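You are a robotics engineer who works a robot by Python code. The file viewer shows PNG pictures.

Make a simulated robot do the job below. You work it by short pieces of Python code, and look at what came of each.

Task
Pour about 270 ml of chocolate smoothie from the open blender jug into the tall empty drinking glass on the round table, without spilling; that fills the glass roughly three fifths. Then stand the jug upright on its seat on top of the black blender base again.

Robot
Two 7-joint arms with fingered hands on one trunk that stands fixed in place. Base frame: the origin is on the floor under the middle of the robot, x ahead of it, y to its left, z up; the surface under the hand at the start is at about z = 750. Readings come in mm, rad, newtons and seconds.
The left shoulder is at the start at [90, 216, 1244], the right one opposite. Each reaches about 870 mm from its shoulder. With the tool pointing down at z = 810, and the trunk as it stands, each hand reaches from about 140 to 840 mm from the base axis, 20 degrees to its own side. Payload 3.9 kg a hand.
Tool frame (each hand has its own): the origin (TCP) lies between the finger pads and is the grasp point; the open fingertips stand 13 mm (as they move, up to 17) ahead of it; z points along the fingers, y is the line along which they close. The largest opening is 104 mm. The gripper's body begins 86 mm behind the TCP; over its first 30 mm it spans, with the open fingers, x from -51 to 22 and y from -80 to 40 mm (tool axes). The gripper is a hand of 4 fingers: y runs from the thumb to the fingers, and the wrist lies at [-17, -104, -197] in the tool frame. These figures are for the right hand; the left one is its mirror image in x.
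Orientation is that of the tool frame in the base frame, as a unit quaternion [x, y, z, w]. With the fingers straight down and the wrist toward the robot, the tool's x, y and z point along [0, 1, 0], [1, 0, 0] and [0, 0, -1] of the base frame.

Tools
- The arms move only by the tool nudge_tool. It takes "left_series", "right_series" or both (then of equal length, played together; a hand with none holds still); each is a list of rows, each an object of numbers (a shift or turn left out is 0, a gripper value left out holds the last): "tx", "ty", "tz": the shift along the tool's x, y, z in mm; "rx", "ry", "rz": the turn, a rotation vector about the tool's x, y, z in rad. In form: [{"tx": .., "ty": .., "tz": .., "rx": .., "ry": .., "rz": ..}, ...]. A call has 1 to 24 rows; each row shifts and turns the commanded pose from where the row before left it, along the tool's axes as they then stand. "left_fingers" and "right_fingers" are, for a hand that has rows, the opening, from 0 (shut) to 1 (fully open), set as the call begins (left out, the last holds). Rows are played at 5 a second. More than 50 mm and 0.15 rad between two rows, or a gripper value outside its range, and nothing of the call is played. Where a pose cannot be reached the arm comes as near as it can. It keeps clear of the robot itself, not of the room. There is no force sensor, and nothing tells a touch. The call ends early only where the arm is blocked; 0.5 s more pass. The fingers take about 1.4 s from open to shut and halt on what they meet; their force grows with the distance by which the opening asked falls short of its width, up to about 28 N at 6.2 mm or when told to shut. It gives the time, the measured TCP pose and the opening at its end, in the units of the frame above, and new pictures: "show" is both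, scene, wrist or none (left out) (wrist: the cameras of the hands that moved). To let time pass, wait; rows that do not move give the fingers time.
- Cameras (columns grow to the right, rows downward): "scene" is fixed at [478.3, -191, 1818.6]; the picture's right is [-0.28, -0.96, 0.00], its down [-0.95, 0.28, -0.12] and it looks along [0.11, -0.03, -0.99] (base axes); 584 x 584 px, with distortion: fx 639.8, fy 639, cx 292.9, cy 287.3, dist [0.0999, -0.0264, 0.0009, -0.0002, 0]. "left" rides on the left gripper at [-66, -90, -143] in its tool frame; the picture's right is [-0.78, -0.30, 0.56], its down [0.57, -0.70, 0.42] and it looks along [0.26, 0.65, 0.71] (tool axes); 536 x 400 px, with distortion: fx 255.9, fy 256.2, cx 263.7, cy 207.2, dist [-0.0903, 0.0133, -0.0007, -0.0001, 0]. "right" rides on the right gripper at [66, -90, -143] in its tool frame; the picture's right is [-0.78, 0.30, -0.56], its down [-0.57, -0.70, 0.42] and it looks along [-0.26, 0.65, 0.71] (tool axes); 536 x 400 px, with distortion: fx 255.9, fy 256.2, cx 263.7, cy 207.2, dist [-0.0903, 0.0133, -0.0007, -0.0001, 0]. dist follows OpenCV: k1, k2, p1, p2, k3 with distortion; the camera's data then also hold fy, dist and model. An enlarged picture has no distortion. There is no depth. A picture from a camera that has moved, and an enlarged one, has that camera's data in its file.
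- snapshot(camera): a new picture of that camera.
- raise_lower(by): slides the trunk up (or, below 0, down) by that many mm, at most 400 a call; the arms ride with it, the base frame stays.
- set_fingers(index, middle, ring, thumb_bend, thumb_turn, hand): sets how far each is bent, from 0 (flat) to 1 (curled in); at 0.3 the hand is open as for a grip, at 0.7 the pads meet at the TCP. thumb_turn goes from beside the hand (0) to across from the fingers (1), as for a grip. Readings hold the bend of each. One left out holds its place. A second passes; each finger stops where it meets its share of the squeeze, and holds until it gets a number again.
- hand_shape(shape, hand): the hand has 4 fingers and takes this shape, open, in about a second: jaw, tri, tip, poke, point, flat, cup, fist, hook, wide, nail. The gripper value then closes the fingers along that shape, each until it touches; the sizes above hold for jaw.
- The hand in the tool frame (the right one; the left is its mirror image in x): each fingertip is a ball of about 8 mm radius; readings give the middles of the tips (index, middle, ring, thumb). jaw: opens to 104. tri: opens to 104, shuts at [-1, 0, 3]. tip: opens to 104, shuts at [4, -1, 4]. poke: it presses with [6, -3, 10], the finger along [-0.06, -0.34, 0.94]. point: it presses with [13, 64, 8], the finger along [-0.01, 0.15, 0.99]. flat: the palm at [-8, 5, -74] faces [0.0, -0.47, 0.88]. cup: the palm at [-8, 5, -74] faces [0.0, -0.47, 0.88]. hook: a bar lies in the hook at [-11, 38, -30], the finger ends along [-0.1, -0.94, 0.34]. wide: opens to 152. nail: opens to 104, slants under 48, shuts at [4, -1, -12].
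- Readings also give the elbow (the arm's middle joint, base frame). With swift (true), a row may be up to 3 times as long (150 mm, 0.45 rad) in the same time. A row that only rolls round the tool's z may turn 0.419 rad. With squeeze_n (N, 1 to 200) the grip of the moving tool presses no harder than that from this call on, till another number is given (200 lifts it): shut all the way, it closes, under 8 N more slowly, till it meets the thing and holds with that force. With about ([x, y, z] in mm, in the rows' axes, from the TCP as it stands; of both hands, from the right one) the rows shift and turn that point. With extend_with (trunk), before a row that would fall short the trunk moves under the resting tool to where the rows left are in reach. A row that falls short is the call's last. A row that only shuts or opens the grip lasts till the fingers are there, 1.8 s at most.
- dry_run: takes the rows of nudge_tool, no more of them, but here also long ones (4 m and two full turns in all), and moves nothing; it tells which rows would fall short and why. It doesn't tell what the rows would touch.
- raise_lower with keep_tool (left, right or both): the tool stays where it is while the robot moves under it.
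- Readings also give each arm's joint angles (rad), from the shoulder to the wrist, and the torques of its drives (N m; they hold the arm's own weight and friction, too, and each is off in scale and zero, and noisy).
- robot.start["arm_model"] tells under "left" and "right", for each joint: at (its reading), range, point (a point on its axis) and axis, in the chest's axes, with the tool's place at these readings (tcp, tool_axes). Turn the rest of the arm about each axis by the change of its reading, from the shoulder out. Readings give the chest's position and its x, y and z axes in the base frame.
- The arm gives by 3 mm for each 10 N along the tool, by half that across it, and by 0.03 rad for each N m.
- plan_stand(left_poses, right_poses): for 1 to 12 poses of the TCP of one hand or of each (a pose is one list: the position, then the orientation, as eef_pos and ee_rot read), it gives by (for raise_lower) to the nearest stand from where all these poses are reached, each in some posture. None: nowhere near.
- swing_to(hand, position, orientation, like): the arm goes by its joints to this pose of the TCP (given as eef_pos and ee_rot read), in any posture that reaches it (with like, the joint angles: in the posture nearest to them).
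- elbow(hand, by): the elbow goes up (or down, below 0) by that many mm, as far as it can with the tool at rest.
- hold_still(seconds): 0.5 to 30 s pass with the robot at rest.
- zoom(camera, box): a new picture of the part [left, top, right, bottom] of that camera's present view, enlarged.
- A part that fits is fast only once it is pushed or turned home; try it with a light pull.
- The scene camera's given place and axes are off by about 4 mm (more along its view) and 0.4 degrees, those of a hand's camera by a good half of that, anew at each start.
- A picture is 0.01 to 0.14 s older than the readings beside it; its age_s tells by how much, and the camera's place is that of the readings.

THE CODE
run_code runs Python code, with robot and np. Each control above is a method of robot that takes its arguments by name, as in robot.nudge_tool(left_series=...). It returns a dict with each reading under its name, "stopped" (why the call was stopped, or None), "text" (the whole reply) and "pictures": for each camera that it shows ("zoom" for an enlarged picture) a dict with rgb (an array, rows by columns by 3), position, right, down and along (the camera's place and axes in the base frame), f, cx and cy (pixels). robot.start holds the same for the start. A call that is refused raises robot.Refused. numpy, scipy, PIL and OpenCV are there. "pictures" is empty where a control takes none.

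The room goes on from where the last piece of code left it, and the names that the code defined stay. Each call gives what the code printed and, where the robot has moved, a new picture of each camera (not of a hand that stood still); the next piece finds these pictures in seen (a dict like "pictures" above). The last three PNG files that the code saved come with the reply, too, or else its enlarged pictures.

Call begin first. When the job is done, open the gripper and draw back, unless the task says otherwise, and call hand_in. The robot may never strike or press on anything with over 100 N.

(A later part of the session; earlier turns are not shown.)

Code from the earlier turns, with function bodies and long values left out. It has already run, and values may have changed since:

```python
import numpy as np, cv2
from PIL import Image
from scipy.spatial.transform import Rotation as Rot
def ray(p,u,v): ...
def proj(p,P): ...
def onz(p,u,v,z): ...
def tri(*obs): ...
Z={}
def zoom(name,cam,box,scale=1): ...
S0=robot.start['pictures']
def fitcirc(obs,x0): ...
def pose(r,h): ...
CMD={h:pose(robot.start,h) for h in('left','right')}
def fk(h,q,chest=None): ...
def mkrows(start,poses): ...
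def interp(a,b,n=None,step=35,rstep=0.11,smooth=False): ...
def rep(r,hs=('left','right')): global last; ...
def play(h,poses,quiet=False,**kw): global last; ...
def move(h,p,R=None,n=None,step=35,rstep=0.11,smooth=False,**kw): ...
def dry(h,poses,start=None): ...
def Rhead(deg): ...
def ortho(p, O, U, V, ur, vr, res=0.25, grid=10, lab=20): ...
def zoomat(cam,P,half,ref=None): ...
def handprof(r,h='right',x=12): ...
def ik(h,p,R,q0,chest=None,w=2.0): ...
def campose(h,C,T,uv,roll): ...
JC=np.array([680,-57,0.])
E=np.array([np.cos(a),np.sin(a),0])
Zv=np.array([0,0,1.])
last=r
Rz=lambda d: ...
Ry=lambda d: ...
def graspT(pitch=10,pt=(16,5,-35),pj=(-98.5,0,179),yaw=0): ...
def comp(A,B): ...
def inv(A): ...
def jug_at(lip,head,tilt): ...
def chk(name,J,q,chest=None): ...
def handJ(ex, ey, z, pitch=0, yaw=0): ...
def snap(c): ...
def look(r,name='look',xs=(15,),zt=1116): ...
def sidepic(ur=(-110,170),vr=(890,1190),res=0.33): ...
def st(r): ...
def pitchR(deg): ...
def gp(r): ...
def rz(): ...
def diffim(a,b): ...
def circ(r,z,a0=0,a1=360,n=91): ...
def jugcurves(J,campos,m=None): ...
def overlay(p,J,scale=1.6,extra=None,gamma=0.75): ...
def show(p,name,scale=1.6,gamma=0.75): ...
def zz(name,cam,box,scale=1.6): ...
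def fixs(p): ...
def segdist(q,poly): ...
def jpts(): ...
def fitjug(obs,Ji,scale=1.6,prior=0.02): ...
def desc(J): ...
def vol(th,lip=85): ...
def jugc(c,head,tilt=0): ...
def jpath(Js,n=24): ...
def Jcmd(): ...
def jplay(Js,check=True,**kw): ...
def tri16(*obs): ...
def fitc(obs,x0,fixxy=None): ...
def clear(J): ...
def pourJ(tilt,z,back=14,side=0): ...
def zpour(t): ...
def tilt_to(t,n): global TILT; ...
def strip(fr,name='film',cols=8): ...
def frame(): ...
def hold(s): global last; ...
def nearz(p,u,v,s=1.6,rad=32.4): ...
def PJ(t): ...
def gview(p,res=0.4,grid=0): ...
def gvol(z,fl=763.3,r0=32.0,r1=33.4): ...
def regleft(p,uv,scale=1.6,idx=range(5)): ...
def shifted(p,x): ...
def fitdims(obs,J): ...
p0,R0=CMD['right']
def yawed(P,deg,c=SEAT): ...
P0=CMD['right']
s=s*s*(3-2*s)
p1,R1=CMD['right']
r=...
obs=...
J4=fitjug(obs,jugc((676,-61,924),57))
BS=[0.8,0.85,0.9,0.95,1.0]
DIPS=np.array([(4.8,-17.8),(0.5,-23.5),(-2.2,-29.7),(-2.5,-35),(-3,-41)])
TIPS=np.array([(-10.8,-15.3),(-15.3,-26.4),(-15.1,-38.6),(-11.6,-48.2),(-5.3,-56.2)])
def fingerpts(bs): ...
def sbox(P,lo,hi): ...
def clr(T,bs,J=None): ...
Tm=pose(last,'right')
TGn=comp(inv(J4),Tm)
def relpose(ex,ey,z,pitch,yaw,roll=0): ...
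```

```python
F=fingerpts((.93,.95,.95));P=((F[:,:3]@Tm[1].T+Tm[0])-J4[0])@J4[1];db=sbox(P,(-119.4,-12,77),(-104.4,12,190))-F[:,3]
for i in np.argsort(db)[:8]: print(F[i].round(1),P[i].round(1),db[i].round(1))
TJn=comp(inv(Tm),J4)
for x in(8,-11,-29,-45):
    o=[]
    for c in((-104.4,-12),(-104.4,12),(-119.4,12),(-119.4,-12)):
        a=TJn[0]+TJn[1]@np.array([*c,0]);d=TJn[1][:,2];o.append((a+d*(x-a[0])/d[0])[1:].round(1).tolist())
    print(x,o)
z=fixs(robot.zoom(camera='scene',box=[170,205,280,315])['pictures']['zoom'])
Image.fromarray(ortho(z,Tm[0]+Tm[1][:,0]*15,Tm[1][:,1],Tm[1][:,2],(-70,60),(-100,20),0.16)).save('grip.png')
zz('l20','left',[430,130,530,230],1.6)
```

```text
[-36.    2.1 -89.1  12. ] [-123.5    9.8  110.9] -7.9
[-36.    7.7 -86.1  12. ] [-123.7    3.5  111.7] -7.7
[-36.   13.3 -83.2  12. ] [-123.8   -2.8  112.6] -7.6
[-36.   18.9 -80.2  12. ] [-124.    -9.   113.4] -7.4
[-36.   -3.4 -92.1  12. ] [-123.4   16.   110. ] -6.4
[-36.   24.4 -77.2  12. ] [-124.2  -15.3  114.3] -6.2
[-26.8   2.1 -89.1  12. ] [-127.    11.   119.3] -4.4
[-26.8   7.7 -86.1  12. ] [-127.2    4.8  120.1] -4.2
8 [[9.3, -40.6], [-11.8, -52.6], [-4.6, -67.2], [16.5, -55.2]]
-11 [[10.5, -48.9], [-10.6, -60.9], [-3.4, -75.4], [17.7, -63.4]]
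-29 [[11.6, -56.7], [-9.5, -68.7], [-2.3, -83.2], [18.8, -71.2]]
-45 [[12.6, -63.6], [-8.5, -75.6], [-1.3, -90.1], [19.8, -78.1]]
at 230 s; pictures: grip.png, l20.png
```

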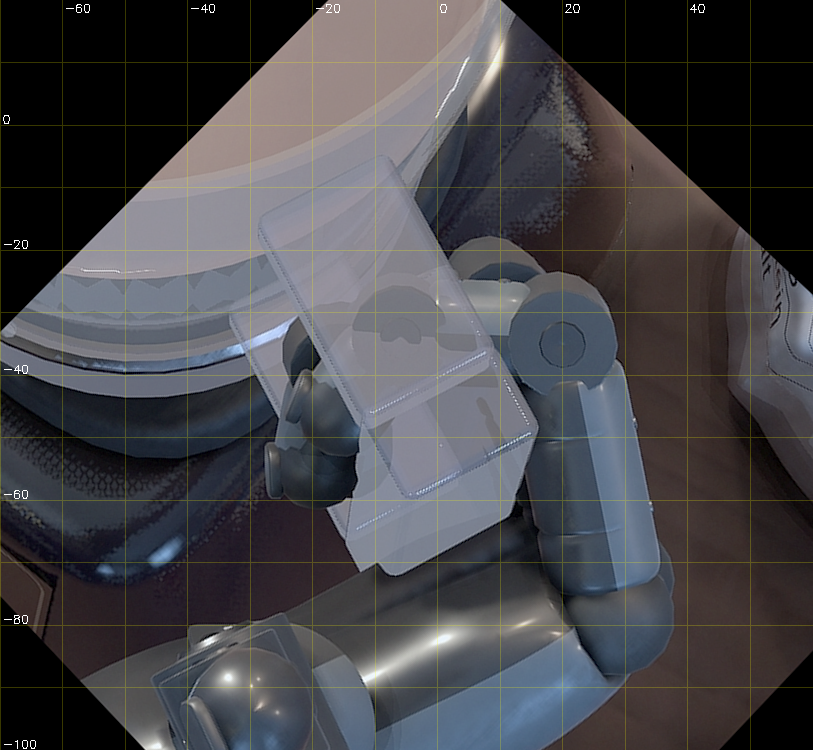

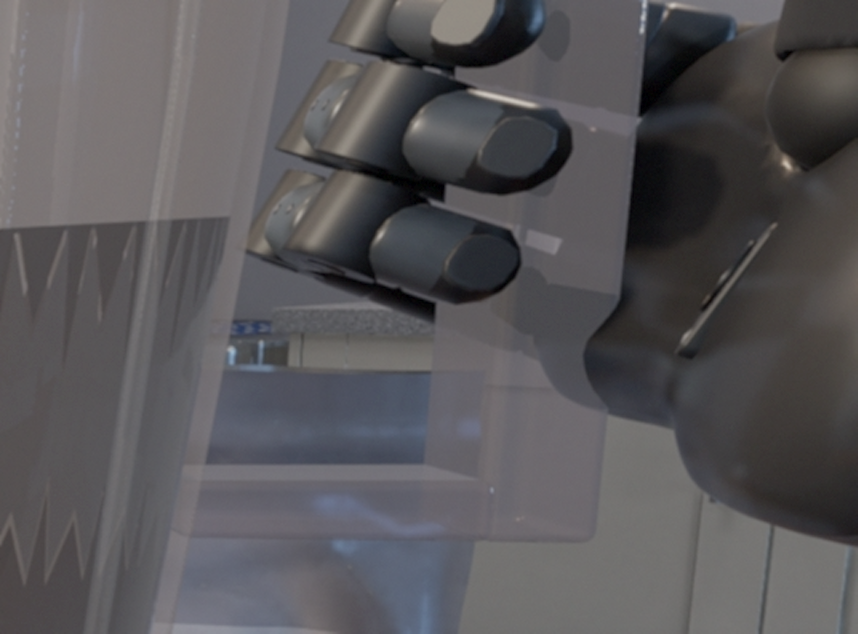

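```python
r=robot.set_fingers(index=0.89,middle=0.91,ring=0.91,hand='right');r=hold(1.0);st(r)
T=pose(r,'right');g=comp(inv(J4),T);print('tool in jug',g[0],Rot.from_matrix(g[1]@Rhead(0).T).as_euler('ZYX',degrees=True),clr(T,(.89,.91,.91)))
WAY=[]
for k,bs in((0.25,(.89,.91,.91)),(0.5,(.89,.91,.91)),(0.75,(.87,.88,.87)),(1.0,(.85,.85,.83))):
    yaw,pitch,roll=-28.7*(1-k),-23.4*(1-k),3.5*(1-k);z=170-18*k
    best=max(((clr(relpose(ex,ey,z,pitch,yaw,roll),bs).min(),ex,ey) for ex in np.arange(-70,-52,1.) for ey in np.arange(-28,6,1.)))
    WAY.append((relpose(best[1],best[2],z,pitch,yaw,roll),bs));print(k,best,z,clr(*WAY[-1]))
Image.fromarray(overlay(fixs(robot.zoom(camera='scene',box=[50,130,290,370])['pictures']['zoom']),J4)).save('a.png')
```

```text
right t 232.4 pos [ 657.9 -129.1 1101.4] dpos [-2.9 -3.7  5.2] drot [ 1.67 -0.11  0.08] q [0.312, -0.005, -0.267, 1.817, -1.183, -0.586, 2.955] w 90.3 bend [0.89, 0.93, 0.92, 0.35, 0.1]
  tips [[5.7, -17.5, -35.6], [-11.1, -22.7, -42.7], [-29.4, -17.1, -48.4]] tq [15.18, -3.8, -0.95, 7.91, -0.74, 1.37, 0.09] chest [-0.7, -0.8, 1083.2]
tool in jug [-66.437 -22.026 177.135] [-29.382 -24.409   5.147] [-7.8 -4.3  6.   6.5]
0.25 (np.float64(1.5), np.float64(-65.0), np.float64(-28.0)) 165.5 [ 1.5  4.5  8.5 12.3]
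0.5 (np.float64(4.1), np.float64(-59.0), np.float64(-28.0)) 161.0 [ 4.1  6.4 12.2  9.8]
0.75 (np.float64(7.5), np.float64(-57.0), np.float64(-28.0)) 156.5 [ 8.8  7.5 19.7  8.1]
1.0 (np.float64(9.0), np.float64(-59.0), np.float64(-27.0)) 152.0 [10.9  9.  25.   9. ]
at 232 s; pictures: scene, a.png
```

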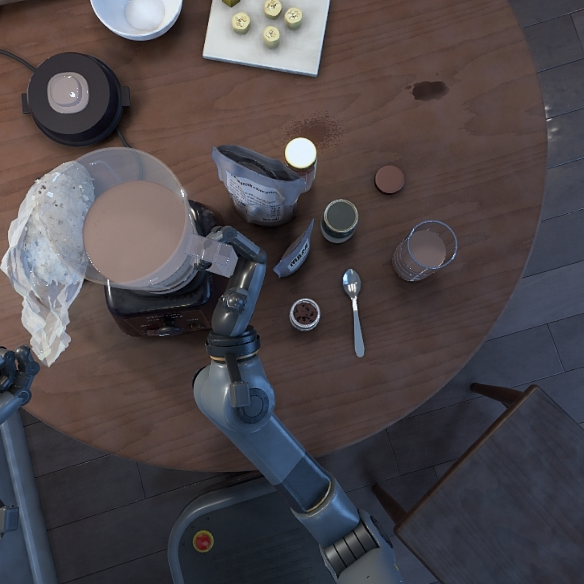

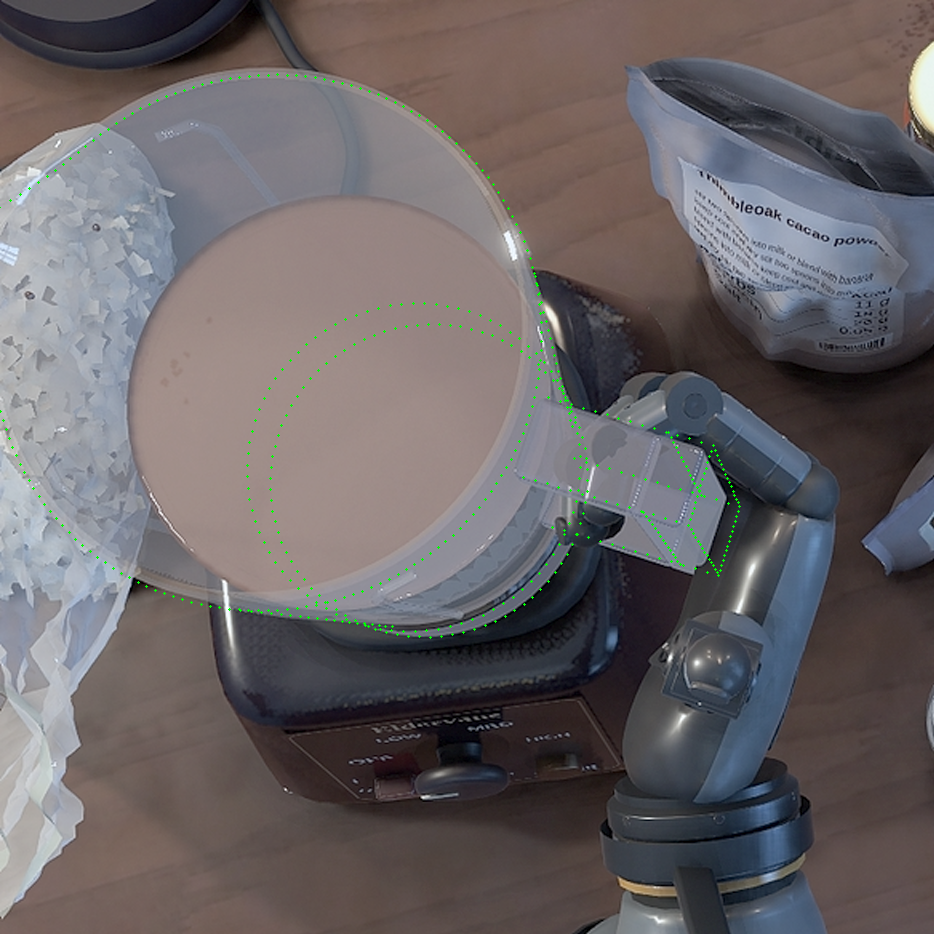

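```python
J4=jugc((676.6,-59.3,925),57.4)
A1=relpose(-63,-26,166,-17.5,-21.5,2.6);A2=relpose(-59,-27,161,-11.7,-14.4,1.7)
print(clr(A1,(.89,.91,.91)),clr(A2,(.89,.91,.91)))
path=interp(CMD['right'],A1,n=7)+interp(A1,A2,n=7)
d=dry('right',path)
if 'every row is in reach' in d['text']:
    r=play('right',path,quiet=True);st(r);print(clr(pose(r,'right'),(.89,.91,.91)))
    Image.fromarray(overlay(fixs(robot.zoom(camera='scene',box=[110,170,290,350])['pictures']['zoom']),J4)).save('a.png')
    zz('l21','left',[420,90,536,230],1.6)
```

```text
[-0.6  3.5  7.5  9.9] [ 4.   6.4 12.1  9.5]
every row is in reach
right fingertips at the last pose, as now bent (base frame): [[630.0, -138.0, 1084.0], [624.0, -135.0, 1066.0], [626.0, -141.0, 1047.0], [582.0, -161.0, 1175.0]]
right t 236.4 pos [ 668.5 -125.7 1085.2] dpos [ 0.9 -2.1 -0.8] drot [-0.27  0.03 -0.24] q [0.354, 0.351, -0.344, 1.957, -0.487, -0.637, 2.543] w 90.6 bend [0.89, 0.91, 0.91, 0.35, 0.1]
  tips [[6.1, -15.9, -35.0], [-10.4, -13.4, -39.8], [-28.8, -15.5, -44.3]] tq [13.68, 2.33, 3.65, 6.22, -0.68, 0.87, -0.1] chest [0.1, -0.6, 1082.1]
[ 2.8  7.2 13.  11.4]
at 236 s; pictures: scene, right, a.png, l21.png
```

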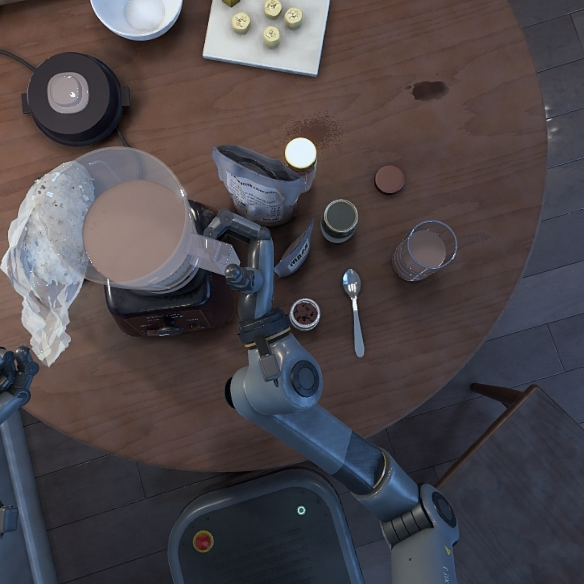

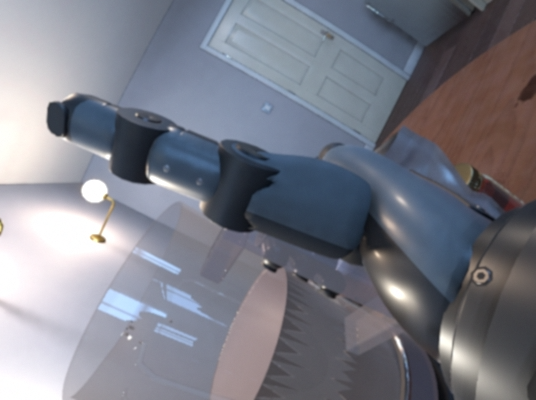

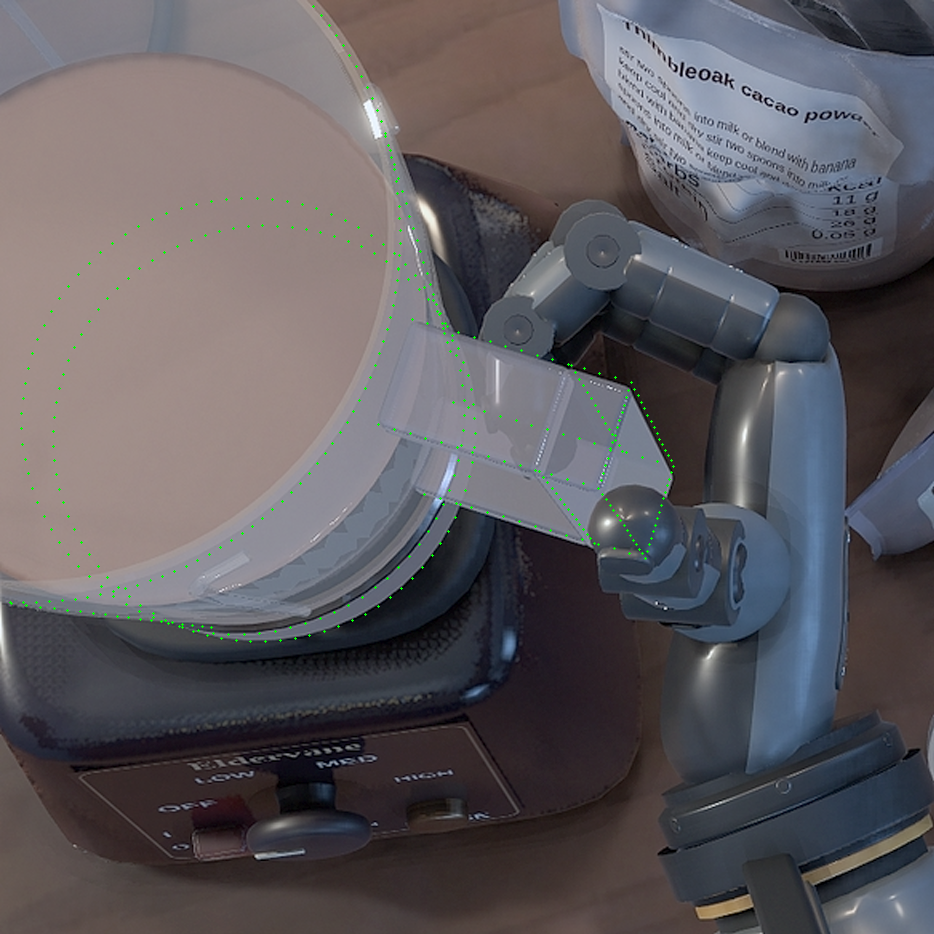

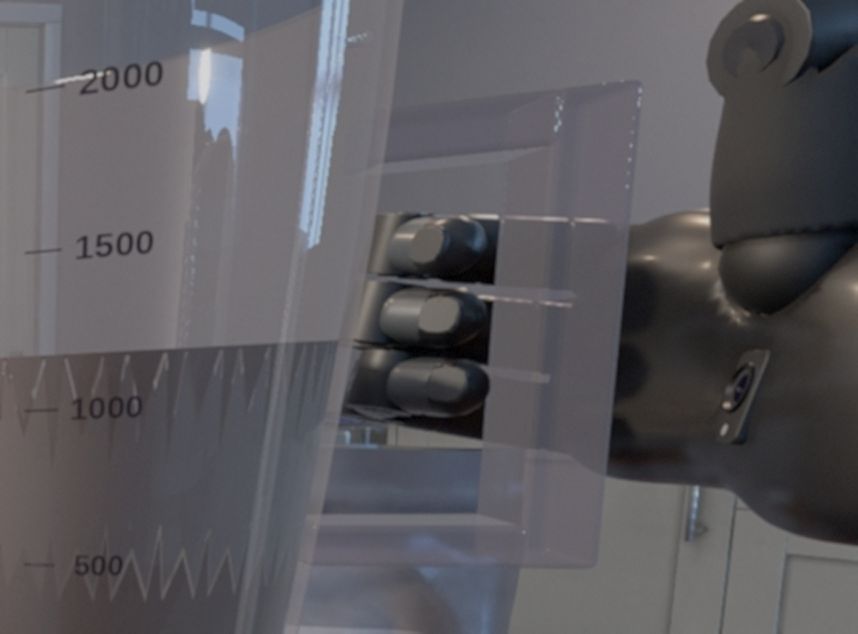

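```python
B1=relpose(-55,-42,163,-10,-12,1);B2=relpose(-57,-64,166,-10,-12,1);B3=relpose(-85,-78,200,-10,-12,0);B4=relpose(-190,-110,250,-5,-10,0)
path=interp(CMD['right'],B1,n=5)+interp(B1,B2,n=5)+interp(B2,B3,n=5)+interp(B3,B4,n=7)
print([clr(t,(.89,.91,.91)).min() for t in path],B4[0])
d=dry('right',path)
if 'every row is in reach' in d['text']:
    r=play('right',path,quiet=True);st(r);print(r['right_elbow'])
```

```text
[np.float64(4.6), np.float64(5.0), np.float64(5.4), np.float64(5.5), np.float64(6.3), np.float64(8.6), np.float64(10.2), np.float64(12.0), np.float64(13.4), np.float64(15.4), np.float64(21.8), np.float64(26.1), np.float64(29.0), np.float64(31.9), np.float64(34.8), np.float64(42.2), np.float64(53.1), np.float64(66.0), np.float64(80.1), np.float64(95.4), np.float64(111.4), np.float64(127.8)] [ 666.903 -278.631 1175.   ]
every row is in reach
right fingertips at the last pose, as now bent (base frame): [[631.0, -296.0, 1178.0], [631.0, -300.0, 1160.0], [627.0, -301.0, 1142.0], [589.0, -312.0, 1273.0]]
right t 241.2 pos [ 666.5 -279.7 1173.1] dpos [-0.4 -1.1 -1.9] drot [0.14 0.1  0.29] q [0.367, 1.04, -0.096, 2.025, 0.351, -0.559, 2.395] w 90.6 bend [0.89, 0.91, 0.91, 0.35, 0.1]
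  tips [[6.1, -15.9, -35.0], [-10.4, -13.4, -39.8], [-28.8, -15.5, -44.3]] tq [12.72, 13.39, 7.63, 2.61, -0.62, 0.72, -0.07] chest [-0.2, -0.6, 1081.6]
[180.3, -461.4, 957.4]
at 241 s; pictures: scene, right
```

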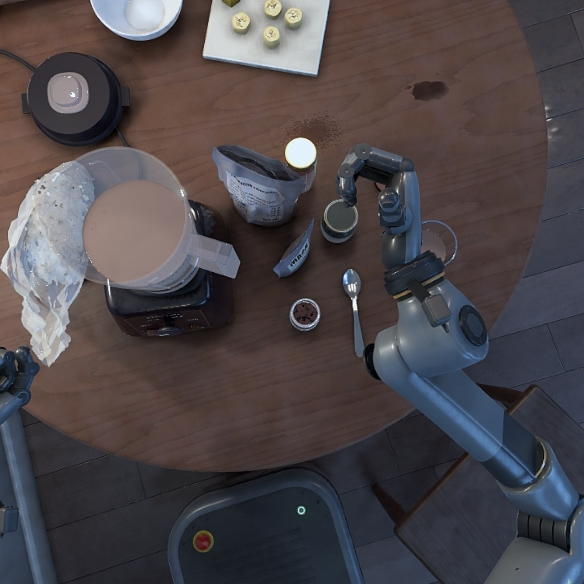

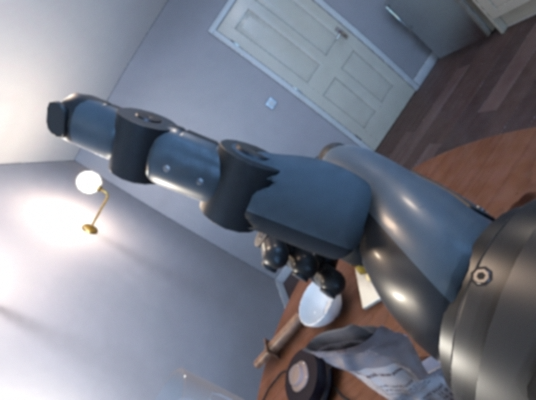

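```python
z=robot.zoom(camera='left',box=[290,40,536,320])['pictures']['zoom']
Image.fromarray(np.hstack([ortho(Z['l_side2'],JC,-E,Zv,(-110,140),(880,1180),0.35),ortho(z,JC,-E,Zv,(-110,140),(880,1180),0.35)])).save('cmp.png')
r=robot.raise_lower(by=140);last=r
for h in('left','right'): CMD[h]=pose(r,h)
rep(r)
for h,pt in(('right',[520,-450,1260]),('left',[500,170,1180])):
    path=interp(CMD[h],(np.array(pt,float),CMD[h][1]),step=25)
    d=dry(h,path)
    if 'every row is in reach' in d['text']: play(h,path)
    r=robot.hand_shape(shape='jaw',hand=h)
r=hold(2);rep(r)
s=snap('scene')
Image.fromarray(cv2.resize(np.hstack([S0['scene']['rgb'],s['rgb']]),None,fx=1.4,fy=1.4,interpolation=cv2.INTER_CUBIC)).save('fin.png')
zz('s_end','scene',[380,200,480,300],1.6)
```

```text
left t 243.5 pos [ 586.5  115.3 1138.6] dpos [0. 0. 0.] drot [0. 0. 0.] q [0.304, 1.189, -0.541, 2.201, -0.154, -0.379, 1.915] w 0.2 bend [1.0, 1.0, 1.0, 0.86, 0.84]
right t 243.5 pos [ 667.5 -281.1 1311.9] dpos [0. 0. 0.] drot [0. 0. 0.] q [0.367, 1.045, -0.101, 2.023, 0.342, -0.555, 2.407] w 90.6 bend [0.89, 0.91, 0.91, 0.35, 0.1]
every row is in reach
right fingertips at the last pose, as now bent (base frame): [[484.0, -464.0, 1264.0], [483.0, -468.0, 1247.0], [479.0, -469.0, 1229.0], [441.0, -480.0, 1360.0]]
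right t 246.0 pos [ 519.4 -450.5 1261.7] dpos [-0.6 -0.5  1.7] drot [0. 0. 0.] q [-0.813, 1.267, 0.717, 2.143, 0.785, 0.058, 2.271] w 90.6 bend [0.89, 0.91, 0.91, 0.35, 0.1]
every row is in reach
left fingertips at the last pose, as now bent (base frame): [[466.0, 199.0, 1212.0], [471.0, 213.0, 1200.0], [473.0, 230.0, 1191.0], [497.0, 166.0, 1213.0]]
left t 249.1 pos [ 502.6  168.7 1180.7] dpos [ 2.6 -1.3  0.7] drot [-0.14  0.01 -0.05] q [-0.316, 1.382, 0.073, 2.457, -0.073, -0.264, 1.97] w 0.2 bend [1.0, 1.0, 1.0, 0.86, 0.84]
left t 252.5 pos [ 502.1  168.9 1181. ] dpos [ 2.1 -1.1  1. ] drot [-0.08 -0.06  0.  ] q [-0.316, 1.382, 0.075, 2.457, -0.073, -0.264, 1.97] w 95.4 bend [0.3, 0.3, 0.3, 0.36, 0.97]
right t 252.5 pos [ 519.1 -450.3 1261.7] dpos [-0.9 -0.3  1.7] drot [0. 0. 0.] q [-0.812, 1.267, 0.717, 2.143, 0.785, 0.058, 2.271] w 101.3 bend [0.31, 0.3, 0.3, 0.3, 0.97]
at 255 s; pictures: scene, right, left, cmp.png, fin.png, s_end.png
```

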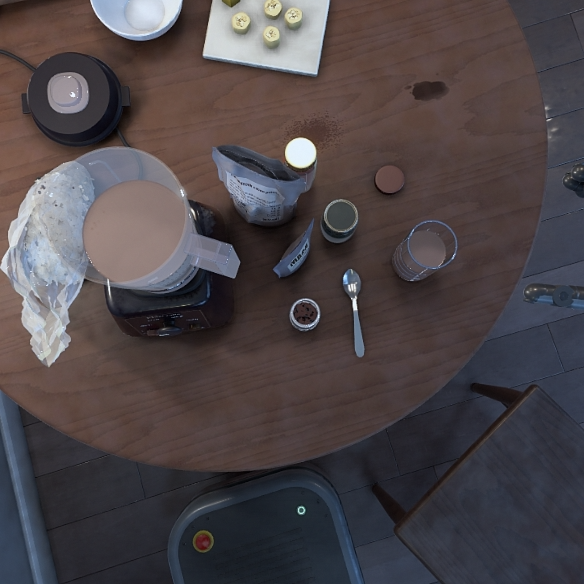

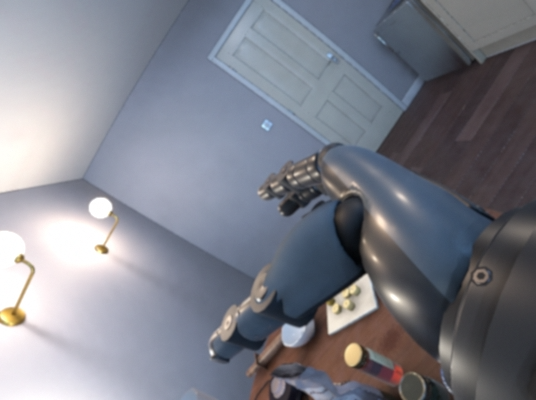

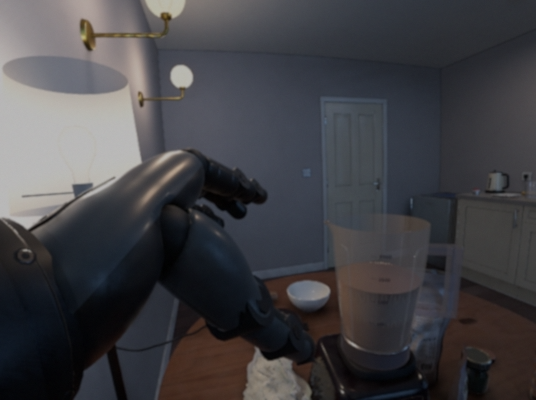

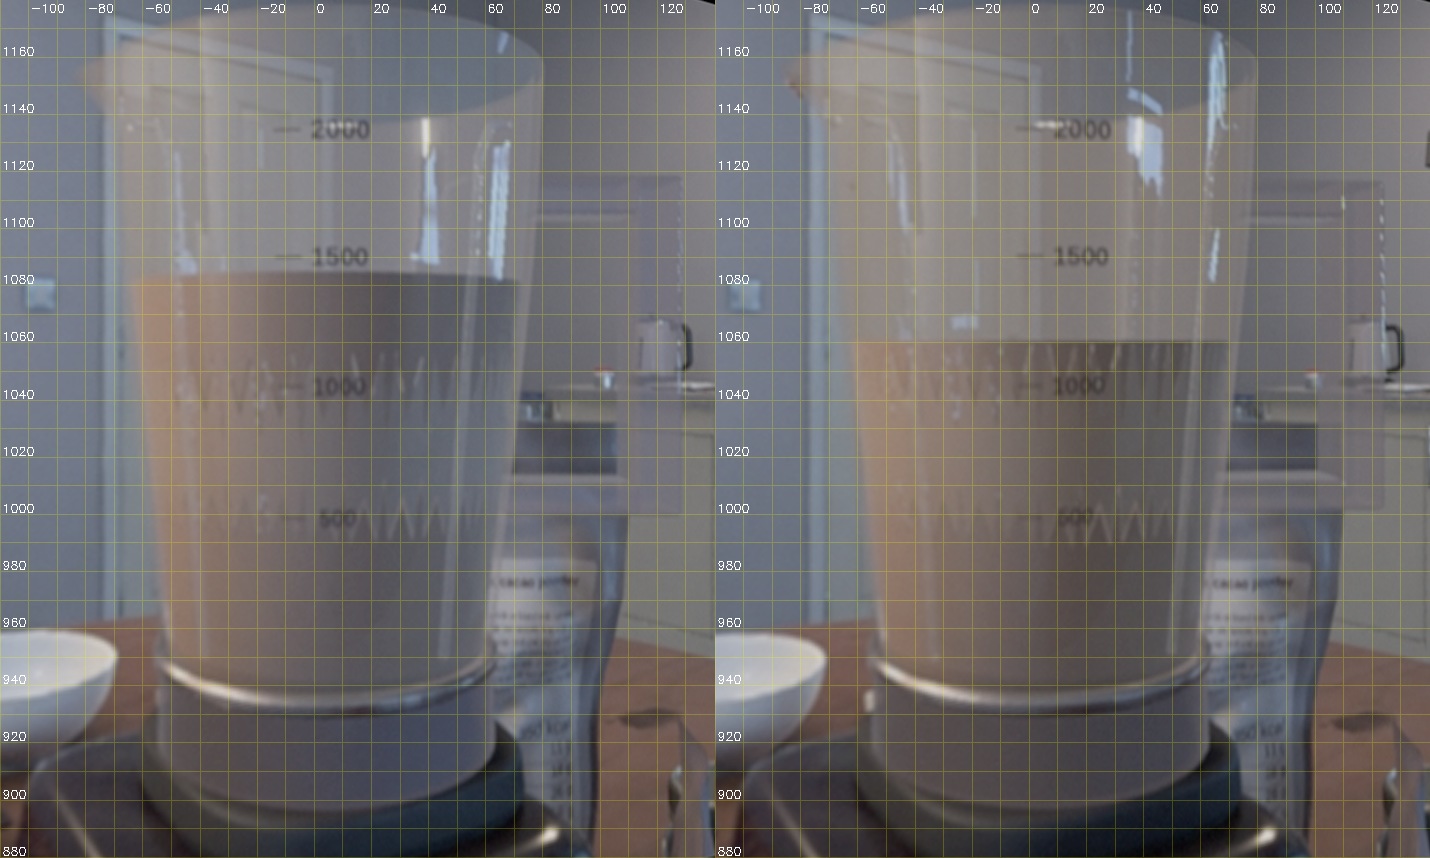

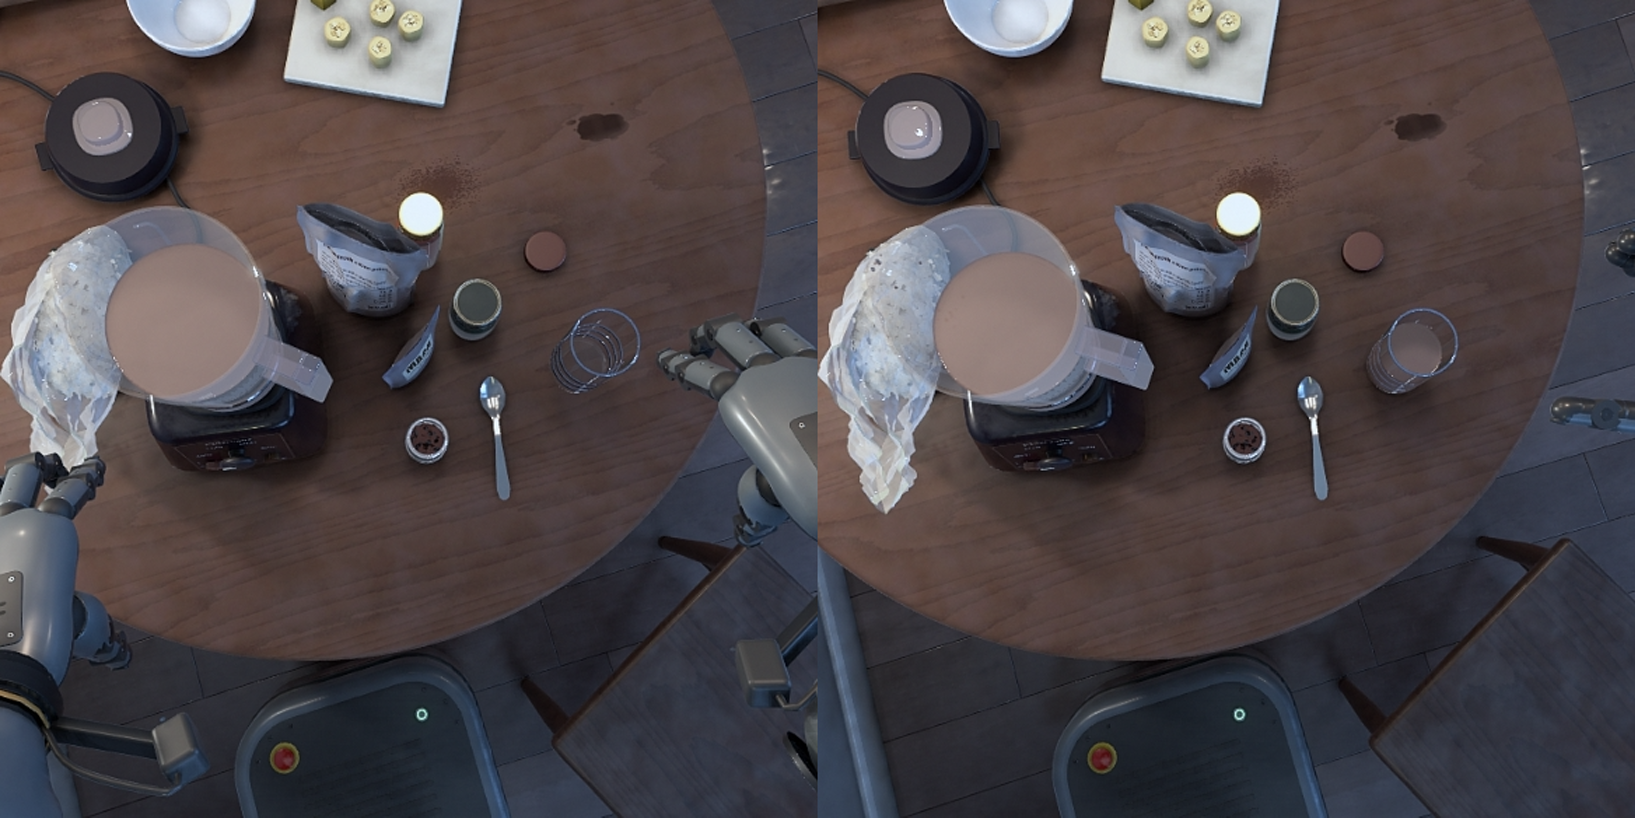

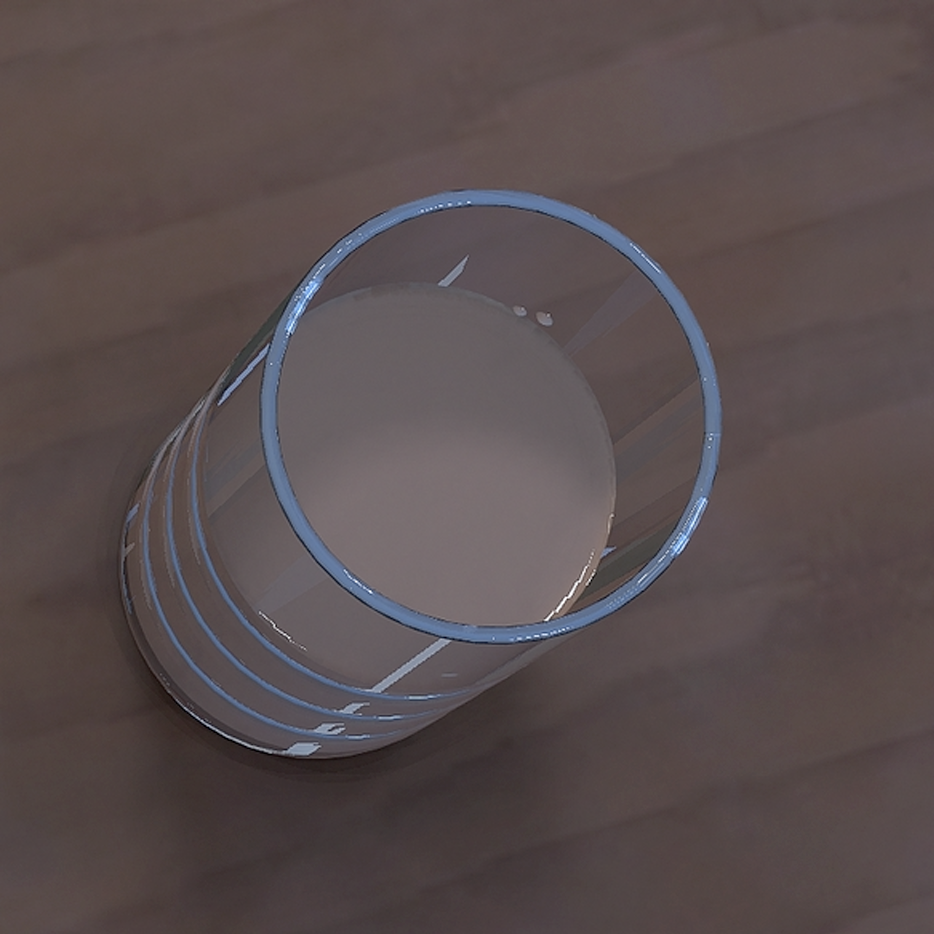

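```python
a=S0['scene'];b=snap('scene')
ia=ortho(a,[0,0,775],[0,-1,0],[1,0,0],(-160,60),(860,1080),0.4);ib=ortho(b,[0,0,775],[0,-1,0],[1,0,0],(-160,60),(860,1080),0.4)
Image.fromarray(np.hstack([ia,ib])).save('lid.png')
for nm,p,t1,t2 in(('start',a,(30,111),(131,85)),('end',b,(25,103),(128,96))):
    A_,B_=onz(p,*t1,765),onz(p,*t2,765);print(nm,((A_+B_)/2).round(),np.degrees(np.arctan2(*(B_-A_)[[1,0]])).round(1))
z=robot.zoom(camera='scene',box=[50,130,270,350])['pictures']['zoom']
Image.fromarray(np.clip(255*(np.hstack([Z['s_jug']['rgb'],z['rgb']])/255.)**0.7,0,255).astype(np.uint8)).save('knob.png')
```

```text
start [1008.   26.  765.] -90.3
end [1008.   33.  765.] -101.3
at 259 s; pictures: lid.png, knob.png
```

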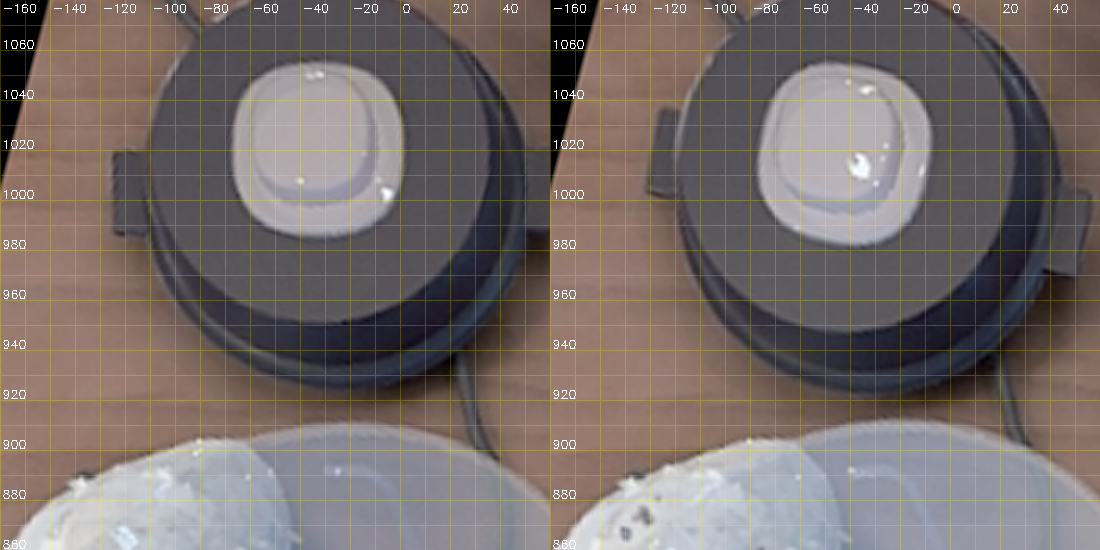

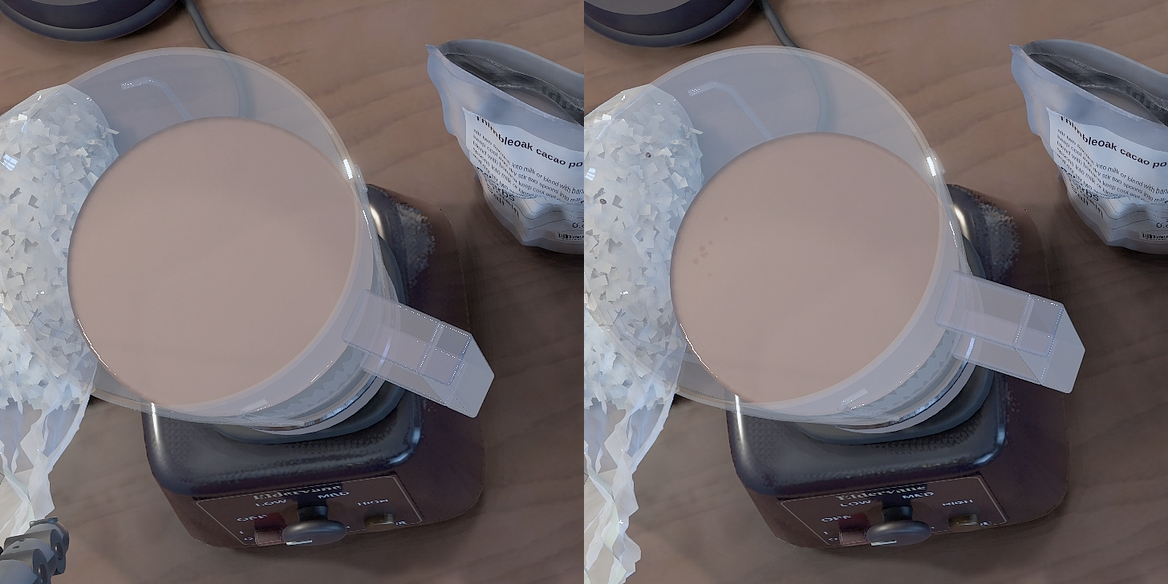

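Request:
hand_in()

```text
Handed in.
```

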